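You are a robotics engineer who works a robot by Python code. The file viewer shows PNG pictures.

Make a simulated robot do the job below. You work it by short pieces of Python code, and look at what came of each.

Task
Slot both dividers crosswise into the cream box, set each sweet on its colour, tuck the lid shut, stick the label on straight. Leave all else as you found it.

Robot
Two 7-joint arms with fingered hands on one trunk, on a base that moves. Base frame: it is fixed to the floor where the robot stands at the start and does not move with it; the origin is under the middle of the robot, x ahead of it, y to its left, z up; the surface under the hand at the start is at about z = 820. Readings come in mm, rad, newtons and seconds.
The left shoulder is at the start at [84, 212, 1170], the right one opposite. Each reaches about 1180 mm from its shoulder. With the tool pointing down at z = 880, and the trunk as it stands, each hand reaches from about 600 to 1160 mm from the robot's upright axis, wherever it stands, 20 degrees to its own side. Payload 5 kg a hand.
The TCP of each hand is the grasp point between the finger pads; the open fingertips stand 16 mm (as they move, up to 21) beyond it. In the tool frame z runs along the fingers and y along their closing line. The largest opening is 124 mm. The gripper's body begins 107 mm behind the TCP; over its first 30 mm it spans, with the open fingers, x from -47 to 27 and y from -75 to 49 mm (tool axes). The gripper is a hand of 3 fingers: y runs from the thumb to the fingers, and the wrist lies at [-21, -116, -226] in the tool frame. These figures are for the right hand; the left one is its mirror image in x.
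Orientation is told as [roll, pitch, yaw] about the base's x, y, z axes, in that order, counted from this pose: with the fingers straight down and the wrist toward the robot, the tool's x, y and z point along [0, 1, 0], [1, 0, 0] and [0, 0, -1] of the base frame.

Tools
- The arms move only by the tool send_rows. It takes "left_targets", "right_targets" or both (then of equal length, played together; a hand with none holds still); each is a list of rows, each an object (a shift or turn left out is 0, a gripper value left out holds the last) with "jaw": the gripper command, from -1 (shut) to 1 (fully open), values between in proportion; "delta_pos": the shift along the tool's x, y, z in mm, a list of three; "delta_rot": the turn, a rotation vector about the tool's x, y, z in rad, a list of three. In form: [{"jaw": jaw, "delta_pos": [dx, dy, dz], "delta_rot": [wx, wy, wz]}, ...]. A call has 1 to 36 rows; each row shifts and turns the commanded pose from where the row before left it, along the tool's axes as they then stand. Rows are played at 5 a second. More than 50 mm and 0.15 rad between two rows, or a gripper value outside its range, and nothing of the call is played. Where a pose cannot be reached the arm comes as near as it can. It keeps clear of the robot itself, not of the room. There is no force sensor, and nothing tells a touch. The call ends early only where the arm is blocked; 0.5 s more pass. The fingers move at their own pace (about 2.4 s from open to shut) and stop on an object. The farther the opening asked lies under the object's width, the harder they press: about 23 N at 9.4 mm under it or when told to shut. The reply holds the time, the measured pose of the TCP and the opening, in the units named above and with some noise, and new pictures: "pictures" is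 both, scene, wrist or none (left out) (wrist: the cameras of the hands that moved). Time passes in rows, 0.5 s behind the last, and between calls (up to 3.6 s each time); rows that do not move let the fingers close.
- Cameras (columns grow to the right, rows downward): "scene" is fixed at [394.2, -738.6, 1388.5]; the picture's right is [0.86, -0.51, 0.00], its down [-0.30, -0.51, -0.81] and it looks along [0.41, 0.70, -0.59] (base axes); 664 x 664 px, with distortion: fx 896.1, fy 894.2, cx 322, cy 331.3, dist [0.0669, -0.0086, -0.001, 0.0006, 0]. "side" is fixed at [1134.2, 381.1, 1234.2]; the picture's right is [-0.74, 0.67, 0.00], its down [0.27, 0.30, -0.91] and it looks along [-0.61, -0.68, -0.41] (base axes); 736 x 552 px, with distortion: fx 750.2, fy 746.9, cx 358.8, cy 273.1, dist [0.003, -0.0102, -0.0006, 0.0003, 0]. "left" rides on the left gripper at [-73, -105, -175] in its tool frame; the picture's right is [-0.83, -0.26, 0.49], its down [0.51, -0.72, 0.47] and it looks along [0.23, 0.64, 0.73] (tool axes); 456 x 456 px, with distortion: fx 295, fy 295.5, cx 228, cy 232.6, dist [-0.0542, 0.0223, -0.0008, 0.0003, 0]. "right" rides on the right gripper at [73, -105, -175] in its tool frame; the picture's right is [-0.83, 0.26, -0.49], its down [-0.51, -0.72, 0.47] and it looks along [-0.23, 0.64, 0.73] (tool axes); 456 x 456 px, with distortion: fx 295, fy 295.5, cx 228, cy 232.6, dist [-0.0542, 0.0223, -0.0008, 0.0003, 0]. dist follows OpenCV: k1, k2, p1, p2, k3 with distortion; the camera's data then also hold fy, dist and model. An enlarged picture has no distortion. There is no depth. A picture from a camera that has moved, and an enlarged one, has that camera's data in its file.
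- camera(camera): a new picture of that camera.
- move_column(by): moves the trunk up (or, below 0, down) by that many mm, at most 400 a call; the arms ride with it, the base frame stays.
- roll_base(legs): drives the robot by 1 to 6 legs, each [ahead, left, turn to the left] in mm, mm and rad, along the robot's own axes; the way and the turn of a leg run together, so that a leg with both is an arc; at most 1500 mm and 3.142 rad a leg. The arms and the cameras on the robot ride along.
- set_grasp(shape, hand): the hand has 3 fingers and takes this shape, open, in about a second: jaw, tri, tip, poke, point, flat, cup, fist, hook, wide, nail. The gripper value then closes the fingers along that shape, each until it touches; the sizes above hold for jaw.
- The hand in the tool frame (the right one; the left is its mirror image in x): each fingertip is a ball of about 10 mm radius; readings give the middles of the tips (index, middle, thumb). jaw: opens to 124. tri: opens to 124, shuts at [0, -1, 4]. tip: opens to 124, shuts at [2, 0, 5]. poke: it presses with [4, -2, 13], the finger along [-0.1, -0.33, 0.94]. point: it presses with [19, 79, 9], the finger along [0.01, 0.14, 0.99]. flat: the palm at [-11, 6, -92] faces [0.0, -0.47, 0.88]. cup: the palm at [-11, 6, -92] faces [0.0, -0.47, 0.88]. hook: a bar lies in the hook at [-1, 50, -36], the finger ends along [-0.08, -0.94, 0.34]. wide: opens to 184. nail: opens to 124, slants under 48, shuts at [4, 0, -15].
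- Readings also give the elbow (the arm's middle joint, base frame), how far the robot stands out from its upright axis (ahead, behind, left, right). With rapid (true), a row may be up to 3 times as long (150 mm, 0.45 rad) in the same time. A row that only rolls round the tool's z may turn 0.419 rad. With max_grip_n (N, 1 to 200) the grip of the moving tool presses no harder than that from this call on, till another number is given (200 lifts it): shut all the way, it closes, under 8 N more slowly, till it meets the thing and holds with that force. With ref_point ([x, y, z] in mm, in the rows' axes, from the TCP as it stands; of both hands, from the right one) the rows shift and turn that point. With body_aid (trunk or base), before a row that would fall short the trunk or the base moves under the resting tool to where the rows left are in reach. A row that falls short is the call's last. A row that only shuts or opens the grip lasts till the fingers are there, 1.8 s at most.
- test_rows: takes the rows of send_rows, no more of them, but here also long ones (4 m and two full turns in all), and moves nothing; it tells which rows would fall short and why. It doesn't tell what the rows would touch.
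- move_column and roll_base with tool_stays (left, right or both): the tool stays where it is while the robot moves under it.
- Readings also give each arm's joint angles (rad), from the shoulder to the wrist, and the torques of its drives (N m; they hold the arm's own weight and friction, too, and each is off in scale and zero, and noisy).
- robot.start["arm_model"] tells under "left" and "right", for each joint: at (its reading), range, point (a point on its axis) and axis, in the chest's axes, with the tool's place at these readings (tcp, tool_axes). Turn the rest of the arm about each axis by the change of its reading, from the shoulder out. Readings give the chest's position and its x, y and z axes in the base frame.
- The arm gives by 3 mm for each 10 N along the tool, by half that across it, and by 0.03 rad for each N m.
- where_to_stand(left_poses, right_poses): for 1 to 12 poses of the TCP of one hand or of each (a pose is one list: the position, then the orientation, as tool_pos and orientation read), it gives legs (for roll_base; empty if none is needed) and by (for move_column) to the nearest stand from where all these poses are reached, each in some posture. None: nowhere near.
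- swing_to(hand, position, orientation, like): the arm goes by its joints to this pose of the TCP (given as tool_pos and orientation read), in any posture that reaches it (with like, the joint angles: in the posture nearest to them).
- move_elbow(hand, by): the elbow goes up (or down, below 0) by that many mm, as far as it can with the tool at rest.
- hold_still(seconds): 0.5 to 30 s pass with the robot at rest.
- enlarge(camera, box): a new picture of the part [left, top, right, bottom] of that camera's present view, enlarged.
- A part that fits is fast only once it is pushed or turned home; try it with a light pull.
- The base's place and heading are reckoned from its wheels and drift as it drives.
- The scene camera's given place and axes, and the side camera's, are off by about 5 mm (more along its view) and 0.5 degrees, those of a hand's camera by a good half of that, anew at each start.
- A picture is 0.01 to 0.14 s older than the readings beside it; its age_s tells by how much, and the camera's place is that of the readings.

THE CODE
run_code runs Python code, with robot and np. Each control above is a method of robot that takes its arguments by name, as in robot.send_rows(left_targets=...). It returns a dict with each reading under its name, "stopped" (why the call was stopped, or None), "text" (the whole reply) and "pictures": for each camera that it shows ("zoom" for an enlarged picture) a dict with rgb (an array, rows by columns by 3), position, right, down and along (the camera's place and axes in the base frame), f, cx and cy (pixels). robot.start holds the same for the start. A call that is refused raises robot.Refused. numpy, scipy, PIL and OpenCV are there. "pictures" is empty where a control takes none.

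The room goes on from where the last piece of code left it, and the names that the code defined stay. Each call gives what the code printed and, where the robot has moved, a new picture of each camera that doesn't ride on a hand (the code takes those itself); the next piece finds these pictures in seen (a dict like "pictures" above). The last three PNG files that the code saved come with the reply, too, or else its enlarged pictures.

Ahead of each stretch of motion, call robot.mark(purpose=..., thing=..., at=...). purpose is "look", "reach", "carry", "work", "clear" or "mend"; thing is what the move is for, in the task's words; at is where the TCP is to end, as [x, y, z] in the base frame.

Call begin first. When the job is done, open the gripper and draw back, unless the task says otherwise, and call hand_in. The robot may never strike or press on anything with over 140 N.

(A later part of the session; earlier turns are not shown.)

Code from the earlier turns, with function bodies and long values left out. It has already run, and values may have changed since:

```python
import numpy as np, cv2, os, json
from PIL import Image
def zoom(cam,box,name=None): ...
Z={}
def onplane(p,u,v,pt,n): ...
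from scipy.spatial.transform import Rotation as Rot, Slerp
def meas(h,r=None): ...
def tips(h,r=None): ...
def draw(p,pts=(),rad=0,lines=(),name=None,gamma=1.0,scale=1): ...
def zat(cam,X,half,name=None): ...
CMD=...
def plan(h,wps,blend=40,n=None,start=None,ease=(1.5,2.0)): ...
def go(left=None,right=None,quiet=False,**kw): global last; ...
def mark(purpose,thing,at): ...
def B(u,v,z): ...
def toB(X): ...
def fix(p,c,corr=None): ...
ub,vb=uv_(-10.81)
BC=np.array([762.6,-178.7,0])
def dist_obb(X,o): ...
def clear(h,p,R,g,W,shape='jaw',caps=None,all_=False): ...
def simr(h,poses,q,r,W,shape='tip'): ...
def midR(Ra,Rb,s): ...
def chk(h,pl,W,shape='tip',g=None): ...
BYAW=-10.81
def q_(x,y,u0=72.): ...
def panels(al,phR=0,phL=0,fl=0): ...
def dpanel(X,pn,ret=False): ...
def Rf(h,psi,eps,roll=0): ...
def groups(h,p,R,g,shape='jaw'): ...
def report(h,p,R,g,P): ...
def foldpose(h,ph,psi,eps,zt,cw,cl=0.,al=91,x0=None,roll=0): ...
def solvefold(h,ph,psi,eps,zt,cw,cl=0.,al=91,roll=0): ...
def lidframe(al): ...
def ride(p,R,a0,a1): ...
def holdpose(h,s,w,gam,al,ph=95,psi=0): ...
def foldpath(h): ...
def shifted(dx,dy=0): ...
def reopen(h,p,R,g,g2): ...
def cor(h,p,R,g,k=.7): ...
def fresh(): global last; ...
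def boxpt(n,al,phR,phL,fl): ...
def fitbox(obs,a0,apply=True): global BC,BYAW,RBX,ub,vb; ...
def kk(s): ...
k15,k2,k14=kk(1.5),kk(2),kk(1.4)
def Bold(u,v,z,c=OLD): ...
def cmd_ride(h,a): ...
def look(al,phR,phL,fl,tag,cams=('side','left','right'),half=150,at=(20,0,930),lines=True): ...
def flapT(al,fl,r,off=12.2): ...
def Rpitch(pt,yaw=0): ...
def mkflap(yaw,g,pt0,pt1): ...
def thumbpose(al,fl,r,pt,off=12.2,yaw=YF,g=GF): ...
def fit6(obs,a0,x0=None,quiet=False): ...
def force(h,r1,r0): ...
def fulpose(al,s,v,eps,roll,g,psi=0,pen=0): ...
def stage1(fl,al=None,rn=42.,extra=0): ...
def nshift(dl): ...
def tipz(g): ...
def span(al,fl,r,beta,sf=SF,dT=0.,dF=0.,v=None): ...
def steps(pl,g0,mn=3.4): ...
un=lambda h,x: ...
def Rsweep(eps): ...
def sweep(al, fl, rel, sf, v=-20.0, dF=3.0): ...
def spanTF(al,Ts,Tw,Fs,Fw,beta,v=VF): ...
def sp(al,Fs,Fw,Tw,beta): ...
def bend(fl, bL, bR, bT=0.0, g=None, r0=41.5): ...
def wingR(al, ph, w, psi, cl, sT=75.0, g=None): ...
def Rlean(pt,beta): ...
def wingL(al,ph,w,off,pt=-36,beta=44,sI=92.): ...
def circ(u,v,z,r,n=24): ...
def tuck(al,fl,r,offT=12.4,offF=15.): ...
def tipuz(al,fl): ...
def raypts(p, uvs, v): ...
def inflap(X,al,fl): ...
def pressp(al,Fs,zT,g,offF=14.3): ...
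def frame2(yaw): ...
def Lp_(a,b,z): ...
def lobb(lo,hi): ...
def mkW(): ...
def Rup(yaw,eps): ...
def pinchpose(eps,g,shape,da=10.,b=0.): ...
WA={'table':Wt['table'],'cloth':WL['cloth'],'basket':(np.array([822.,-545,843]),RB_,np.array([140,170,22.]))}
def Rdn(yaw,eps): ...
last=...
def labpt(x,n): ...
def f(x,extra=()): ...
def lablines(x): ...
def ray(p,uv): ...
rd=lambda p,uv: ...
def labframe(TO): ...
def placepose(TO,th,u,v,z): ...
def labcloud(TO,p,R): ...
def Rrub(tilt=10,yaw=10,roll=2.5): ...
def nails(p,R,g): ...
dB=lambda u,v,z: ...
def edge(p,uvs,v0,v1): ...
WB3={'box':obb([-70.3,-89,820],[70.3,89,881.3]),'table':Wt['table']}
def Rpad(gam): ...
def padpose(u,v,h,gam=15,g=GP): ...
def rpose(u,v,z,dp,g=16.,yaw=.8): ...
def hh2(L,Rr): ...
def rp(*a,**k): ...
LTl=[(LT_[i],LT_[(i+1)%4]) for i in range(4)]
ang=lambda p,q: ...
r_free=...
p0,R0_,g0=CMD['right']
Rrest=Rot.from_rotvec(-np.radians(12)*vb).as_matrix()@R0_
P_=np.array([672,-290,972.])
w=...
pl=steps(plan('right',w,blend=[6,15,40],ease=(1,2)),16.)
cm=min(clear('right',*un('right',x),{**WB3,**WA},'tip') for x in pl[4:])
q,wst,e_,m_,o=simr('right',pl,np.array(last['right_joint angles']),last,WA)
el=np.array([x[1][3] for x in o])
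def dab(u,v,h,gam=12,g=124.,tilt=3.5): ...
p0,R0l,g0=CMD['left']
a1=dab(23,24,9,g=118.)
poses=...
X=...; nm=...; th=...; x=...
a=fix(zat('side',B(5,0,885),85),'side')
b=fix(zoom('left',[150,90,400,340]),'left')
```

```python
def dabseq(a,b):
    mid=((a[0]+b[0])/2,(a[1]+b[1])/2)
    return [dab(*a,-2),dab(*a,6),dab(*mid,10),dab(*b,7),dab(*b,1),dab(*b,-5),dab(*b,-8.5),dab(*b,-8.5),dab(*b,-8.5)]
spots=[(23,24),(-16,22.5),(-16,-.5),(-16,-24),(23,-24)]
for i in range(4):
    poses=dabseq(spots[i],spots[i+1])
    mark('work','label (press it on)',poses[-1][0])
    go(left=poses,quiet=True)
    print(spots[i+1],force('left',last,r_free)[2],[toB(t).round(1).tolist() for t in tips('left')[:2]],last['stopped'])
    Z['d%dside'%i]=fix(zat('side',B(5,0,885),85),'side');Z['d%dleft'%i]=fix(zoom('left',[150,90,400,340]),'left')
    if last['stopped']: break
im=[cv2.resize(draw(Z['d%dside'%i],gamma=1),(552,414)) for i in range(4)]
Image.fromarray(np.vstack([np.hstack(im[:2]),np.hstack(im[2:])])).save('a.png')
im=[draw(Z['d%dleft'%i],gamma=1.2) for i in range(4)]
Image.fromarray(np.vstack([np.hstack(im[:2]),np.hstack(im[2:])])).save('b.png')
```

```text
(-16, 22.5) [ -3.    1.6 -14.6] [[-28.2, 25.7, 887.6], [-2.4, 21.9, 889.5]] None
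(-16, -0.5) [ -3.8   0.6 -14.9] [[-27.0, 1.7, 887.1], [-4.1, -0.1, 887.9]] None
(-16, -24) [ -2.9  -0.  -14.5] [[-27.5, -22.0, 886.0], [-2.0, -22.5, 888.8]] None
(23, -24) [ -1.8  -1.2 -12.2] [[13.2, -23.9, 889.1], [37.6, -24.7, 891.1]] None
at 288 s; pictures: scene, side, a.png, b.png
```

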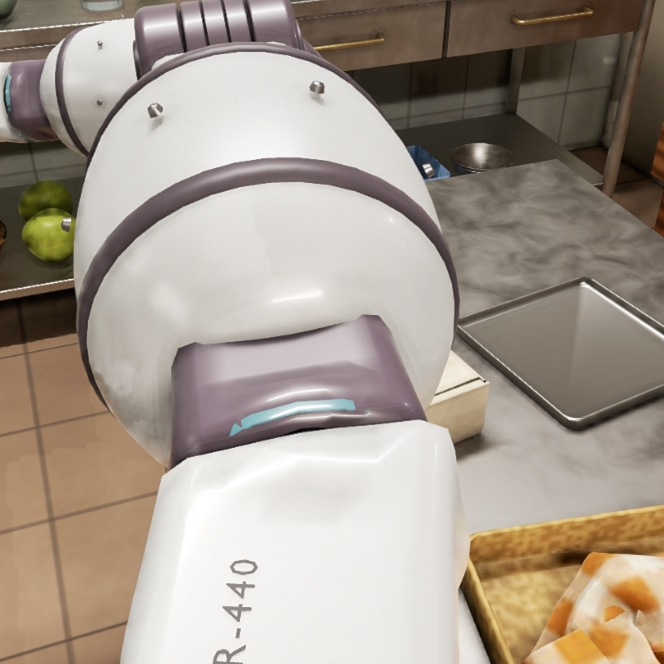

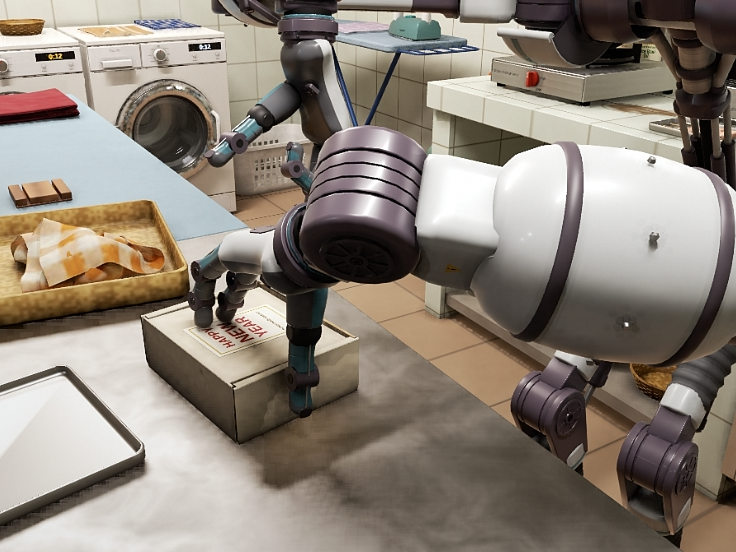

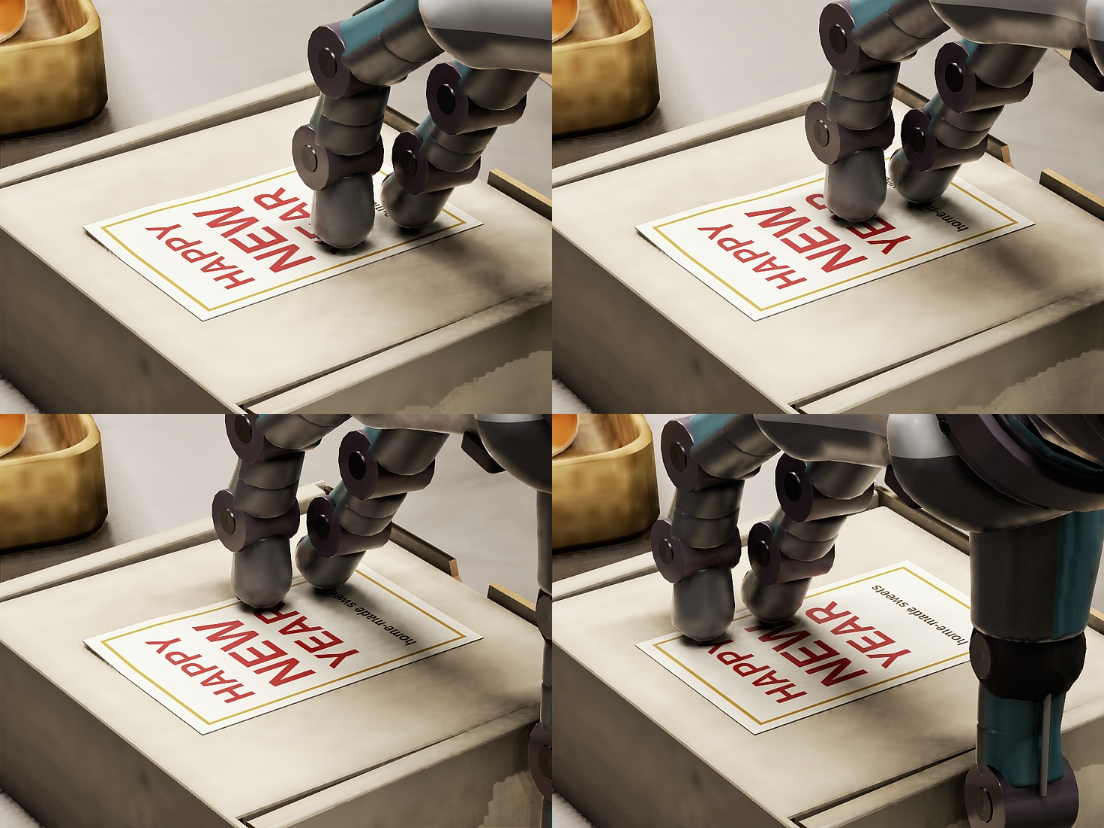

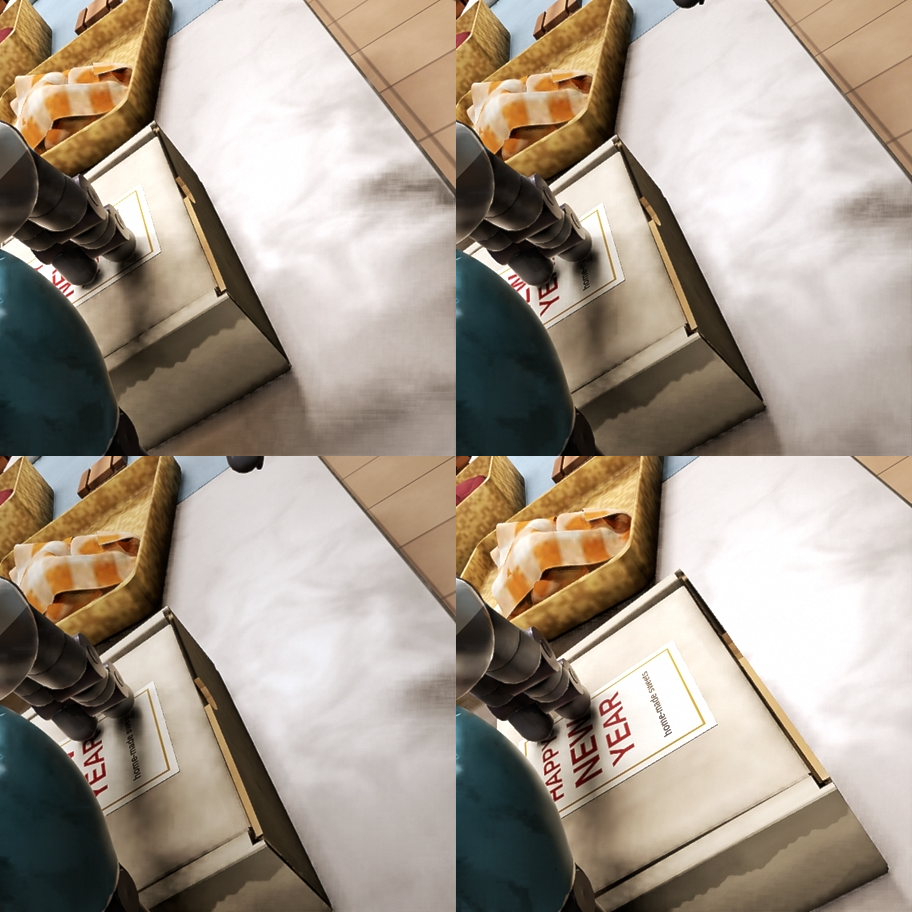

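```python
poses=[dab(23,-24,-5),dab(23,-24,-2.5),dab(21,-22,-2.5),dab(18,-19,-2.5),dab(18,-19,-2.5)]
mark('work','label (light pull to check it sticks)',poses[-1][0])
go(left=poses,quiet=True)
print(force('left',last,r_free)[2],[toB(t).round(1).tolist() for t in tips('left')[:2]])
Z['g_side']=fix(zat('side',B(5,0,885),85),'side')
A_,B_=Z['d3side']['rgb'],Z['g_side']['rgb']
print(Z['d3side']['cx'],Z['g_side']['cx'],Z['d3side']['cy'],Z['g_side']['cy'])
Image.fromarray(np.dstack([A_.mean(2),B_.mean(2),B_.mean(2)]).astype(np.uint8)).resize((1030,772)).save('a.png')
draw(Z['g_side'],name='b.png',gamma=1,scale=1.4);
```

```text
[-1.   2.8 -6.4] [[7.3, -19.4, 890.0], [30.9, -19.9, 890.4]]
871.7 871.7 61.1 61.1
at 291 s; pictures: scene, side, a.png, b.png
```

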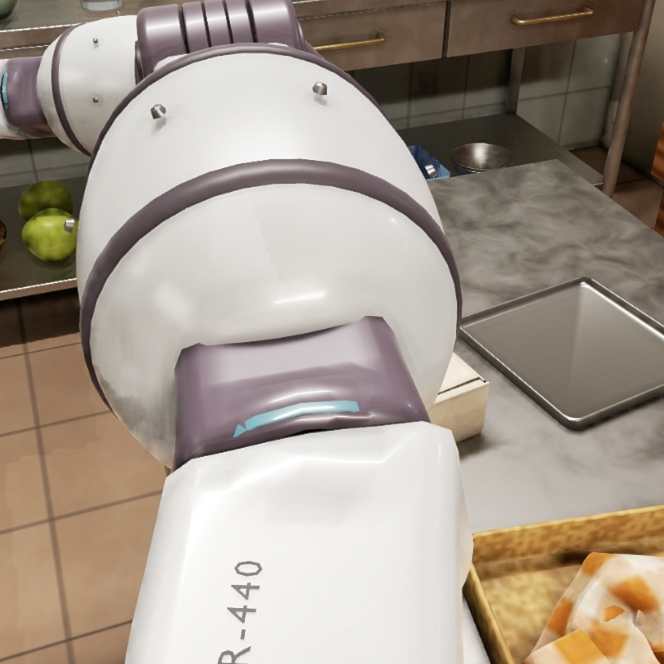

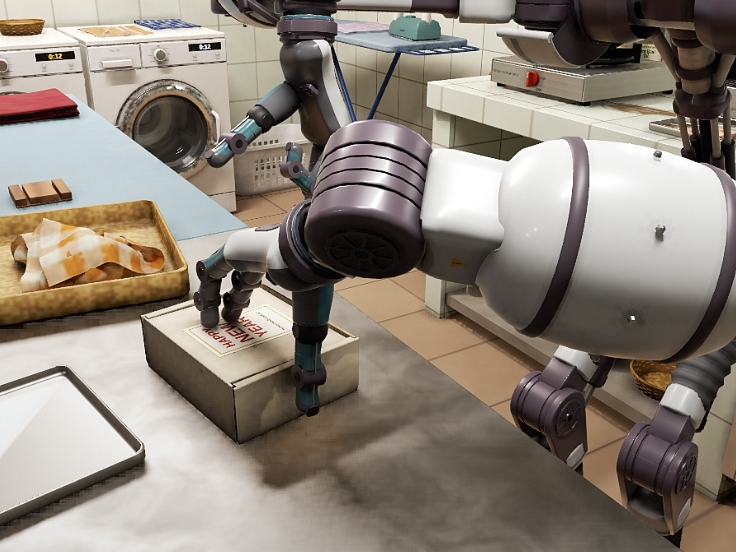

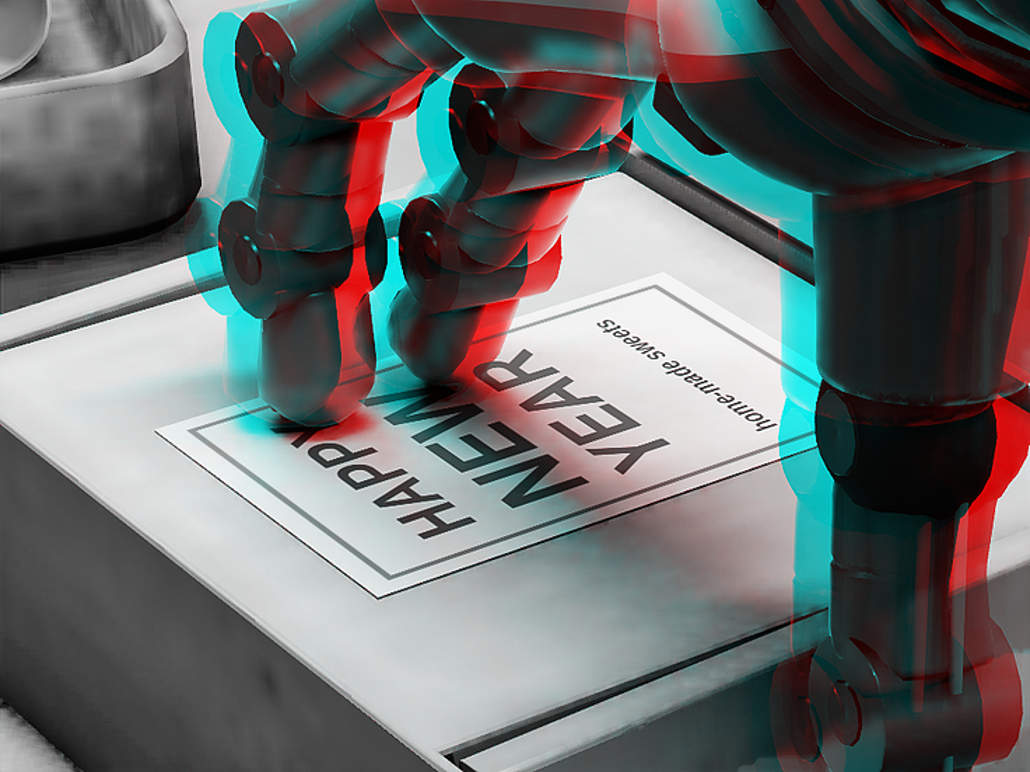

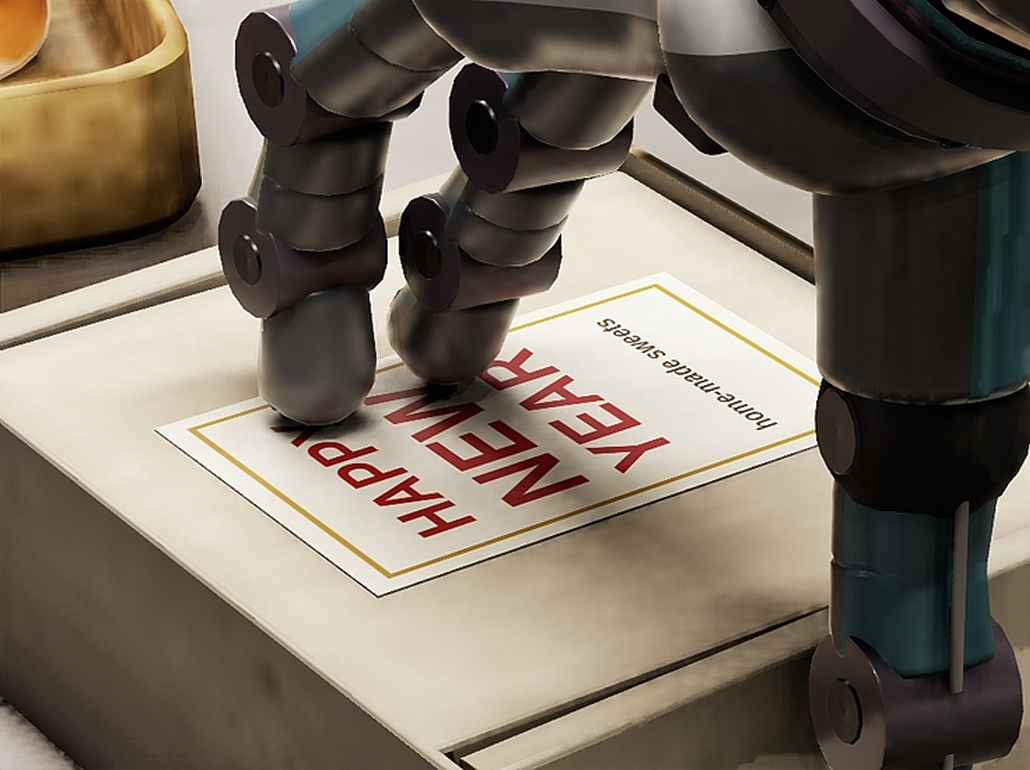

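```python
p0,R0l,g0=CMD['left']
w=[(p0+[0,0,30]+dB(0,3,0),R0l,124,14),(np.array([700,20,990.]),R0l,124,40)]
pl=plan('left',w,blend=15,ease=(1,2));print(len(pl),min(clear('left',*x,WB3) for x in pl[2:]),min(hh2(x,meas('right')+(124,)) for x in pl));chk('left',pl,WA,'jaw')
mark('clear','cream box',pl[-1][0])
go(left=pl)
a=fix(zat('side',B(0,0,865),135),'side');Z['endside']=a;draw(a,name='a.png',gamma=1,scale=1.4)
b=fix(zoom('left',[0,0,456,456]),'left');Z['endleft']=b;draw(b,name='b.png',gamma=1.1,scale=2)
c=fix(zat('side',B(0,0,880),70),'side');Z['endlab']=c;draw(c,name='c.png',gamma=1.2,scale=1.4);
```

```text
9 (29.0, 'box', 'itip') (119.5, 'mpip', 'tnail')
hand [34, 47, 62, 78, 94, 110, 125, 137, 141] (34.0, 'table', 'ttip') arm (150, 'table', 0) ik err 0.0 margin 0.71 elbow [ 387.  450. 1059.]
left pos [697.9  19.2 987.1] rpy [  3.4 -11.9 -92.6] err [-2.1 -0.8 -2.9] [ 0.1  0.1 -0.2] gap 121.2 elbow [386.8, 451.7, 1056.5] 
   q [1.705, 0.92, -0.972, 1.81, 1.967, -1.241, -0.86] tau [33.98, 6.71, 15.51, 0.86, 1.18, 1.47, 0.07] 
   tips [[-7.8, 71.6, 3.8], [16.3, 70.9, 4.8], [-0.4, -73.0, 1.7]]
right pos [ 669.5 -289.9  971.1] rpy [-13.3  43.5 165.1] err [-2.5  0.1 -0.9] [ 0.3 -0.1  0.1] gap 112.1 elbow [405.2, -702.2, 1172.2] 
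   q [2.122, 0.949, -1.464, 2.15, 1.546, -1.461, -1.826] tau [23.4, -1.83, 15.95, -0.46, 0.04, -0.2, 0.0] 
   tips [[-0.4, 69.3, 3.0], [-13.2, -4.0, -57.3], [-0.2, -71.7, 1.7]]
t 293.8 chest [77.2, -123.0, 1180.4] base [9.6, -127.3, 0.002] stopped None
at 297 s; pictures: scene, side, a.png, b.png, c.png
```

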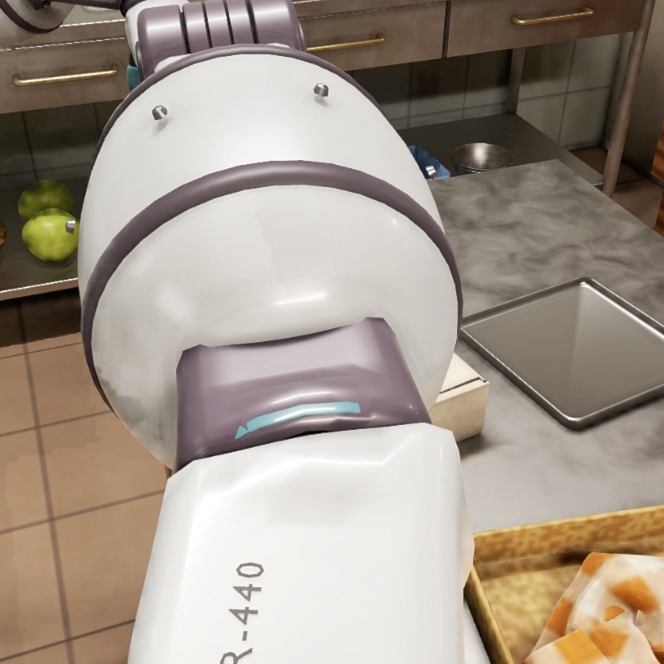

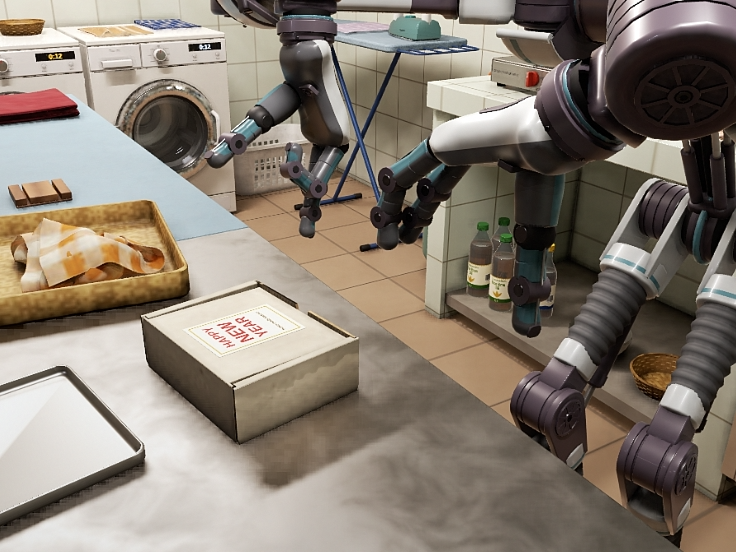

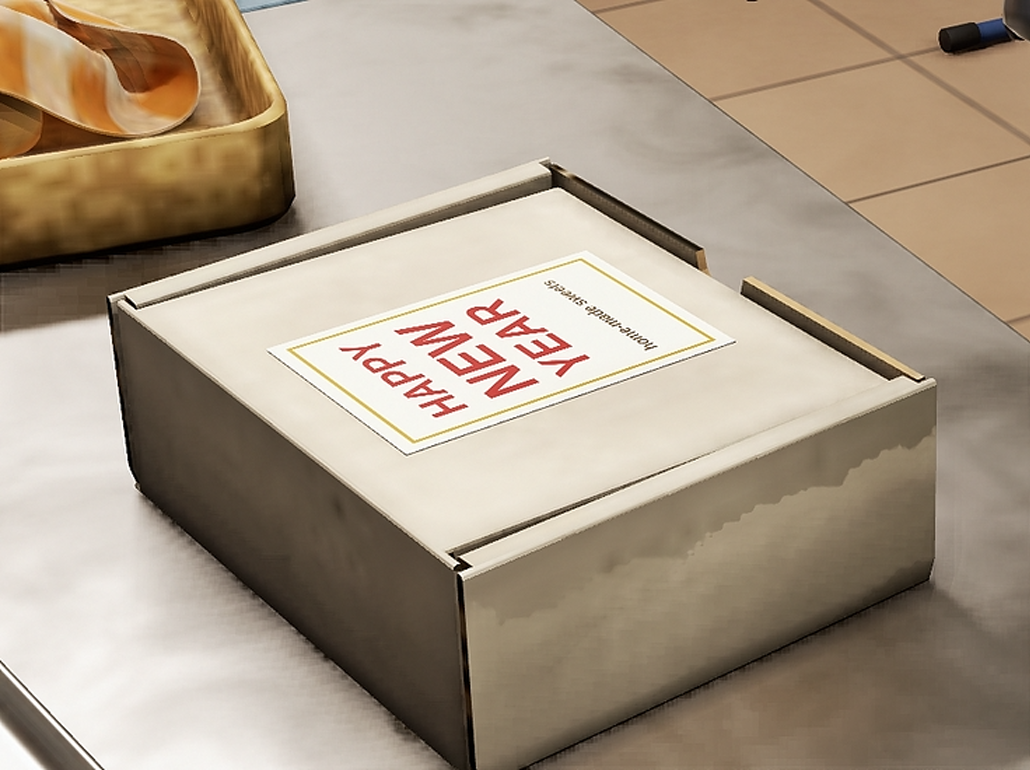

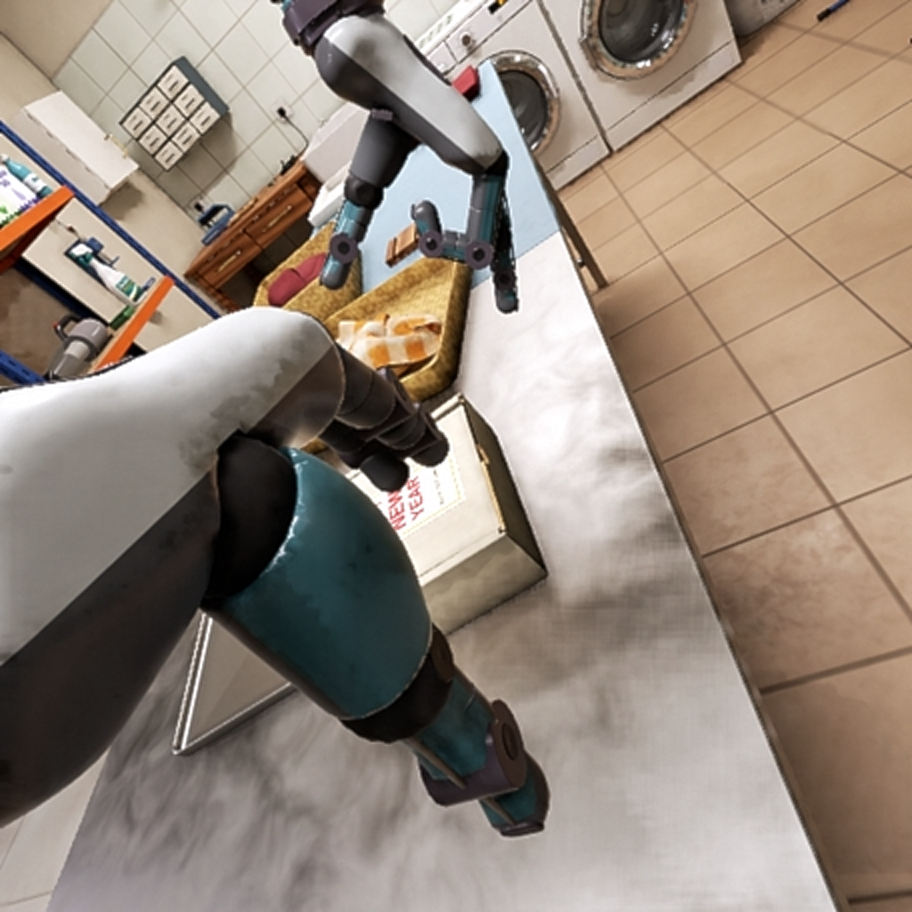

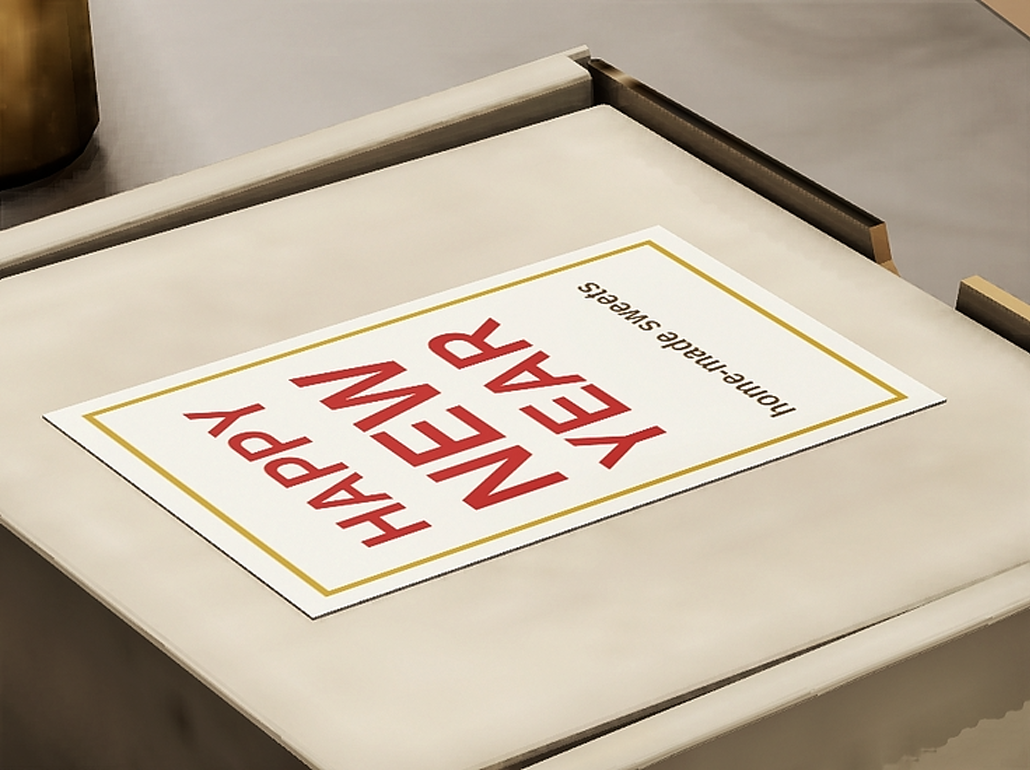

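```python
a,c=Z['endside'],Z['endlab']
x=fitbox([('BL',a,k14(464,578)),('FL',a,k14(936,382)),('FLb',a,k14(930,579)),('BR',a,k14(107,298)),('BRb',a,k14(135,487)),('FR',a,k14(548,158)),('CR',a,k14(560,187))],[-2.5,90,90,90])
al=x[0];o,M=lidframe(al)
Q={n:toB(onplane(c,*k14(*u),o-2.0*M[:,2],M[:,2])) for n,u in(('TR',(42,416)),('TL',(313,616)),('BL',(946,400)),('BR',(657,225)))}
print({n:q.round(1).tolist() for n,q in Q.items()})
print('angles',[round(float(v),2) for v in(ang(Q['TL'],Q['TR']),ang(Q['BL'],Q['BR']),np.degrees(np.arctan2(*(Q['TL']-Q['BL'])[1::-1])),np.degrees(np.arctan2(*(Q['TR']-Q['BR'])[1::-1])))])
print('box shift from start',np.linalg.norm(BC[:2]-[762.6,-178.7]).round(1),'turn',round(BYAW+10.8,1))
s0=robot.start['pictures']['side']['rgb'];s1=robot.camera(camera='side')['pictures']['side']['rgb']
Image.fromarray(np.dstack([s0.mean(2),s1.mean(2),s1.mean(2)]).astype(np.uint8)).resize((1104,828)).save('a.png')
t0=robot.start['pictures']['scene']['rgb'];t1=robot.camera(camera='scene')['pictures']['scene']['rgb']
Image.fromarray(np.dstack([t0.mean(2),t1.mean(2),t1.mean(2)]).astype(np.uint8)).save('b.png')
```

```text
box [ 771.7 -185. ] yaw -1.63 al,phR,phL,fl [-1.3 90.  90.  90. ] res mm [('BL', [-0.4, -0.9]), ('FL', [-0.1, -0.3]), ('FLb', [1.1, 0.5]), ('BR', [0.6, -0.3]), ('BRb', [-0.4, 0.7]), ('FR', [0.2, 0.2]), ('CR', [-0.5, 0.0])]
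{'TR': [53.5, -33.3, 881.5], 'TL': [53.0, 36.0, 881.4], 'BL': [-45.1, 37.6, 879.2], 'BR': [-45.2, -32.5, 879.2]}
angles [0.38, -0.04, -0.9, -0.48]
box shift from start 11.1 turn 9.2
at 300 s; pictures: a.png, b.png
```

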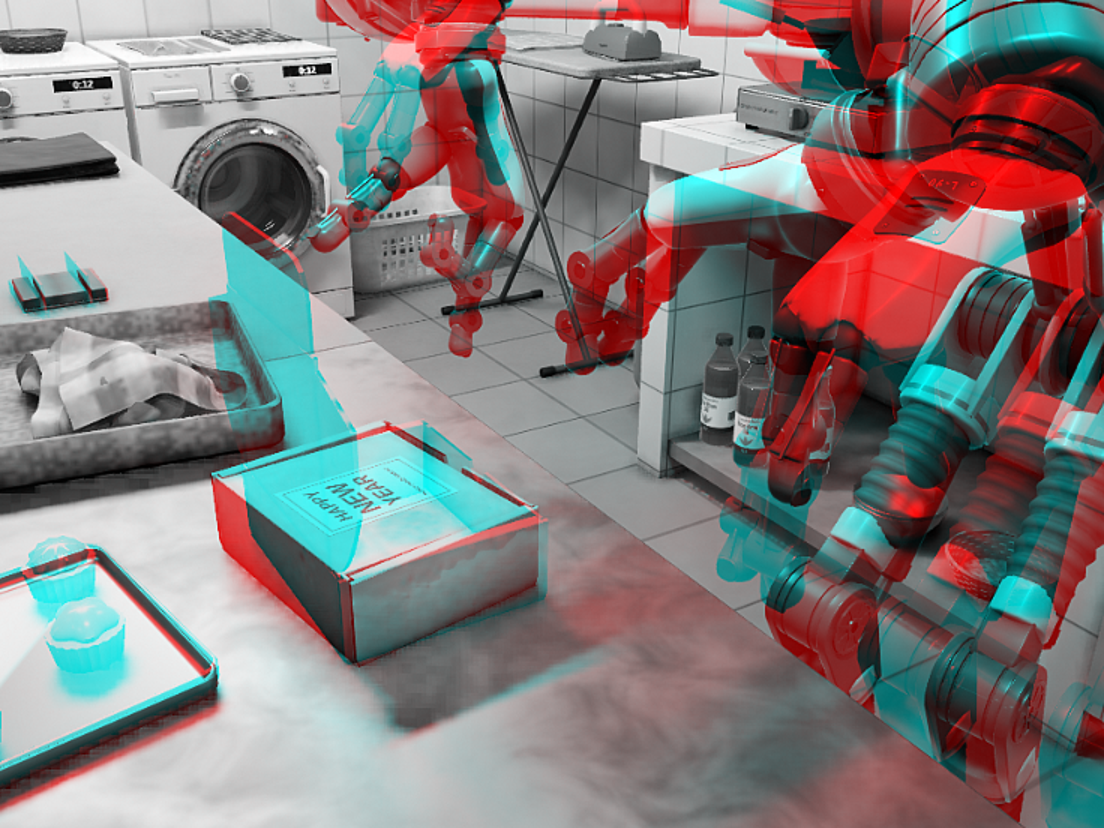

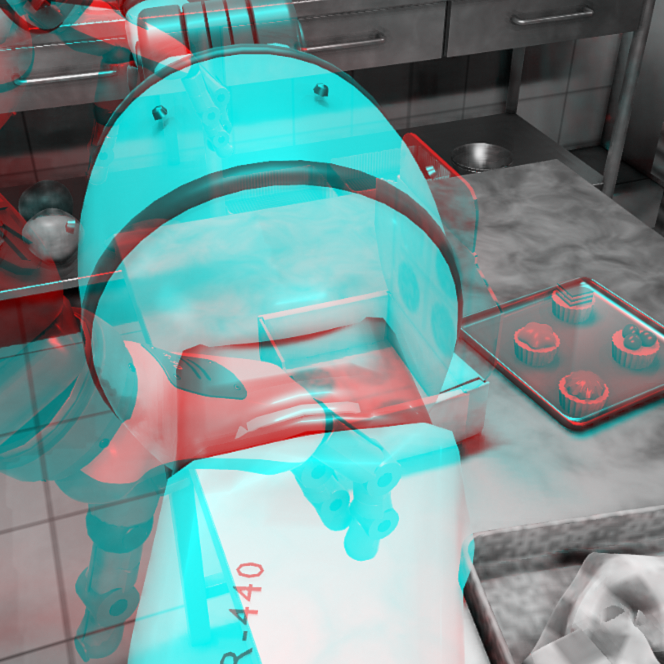

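Request:
hand_in()

```text
Handed in.
```

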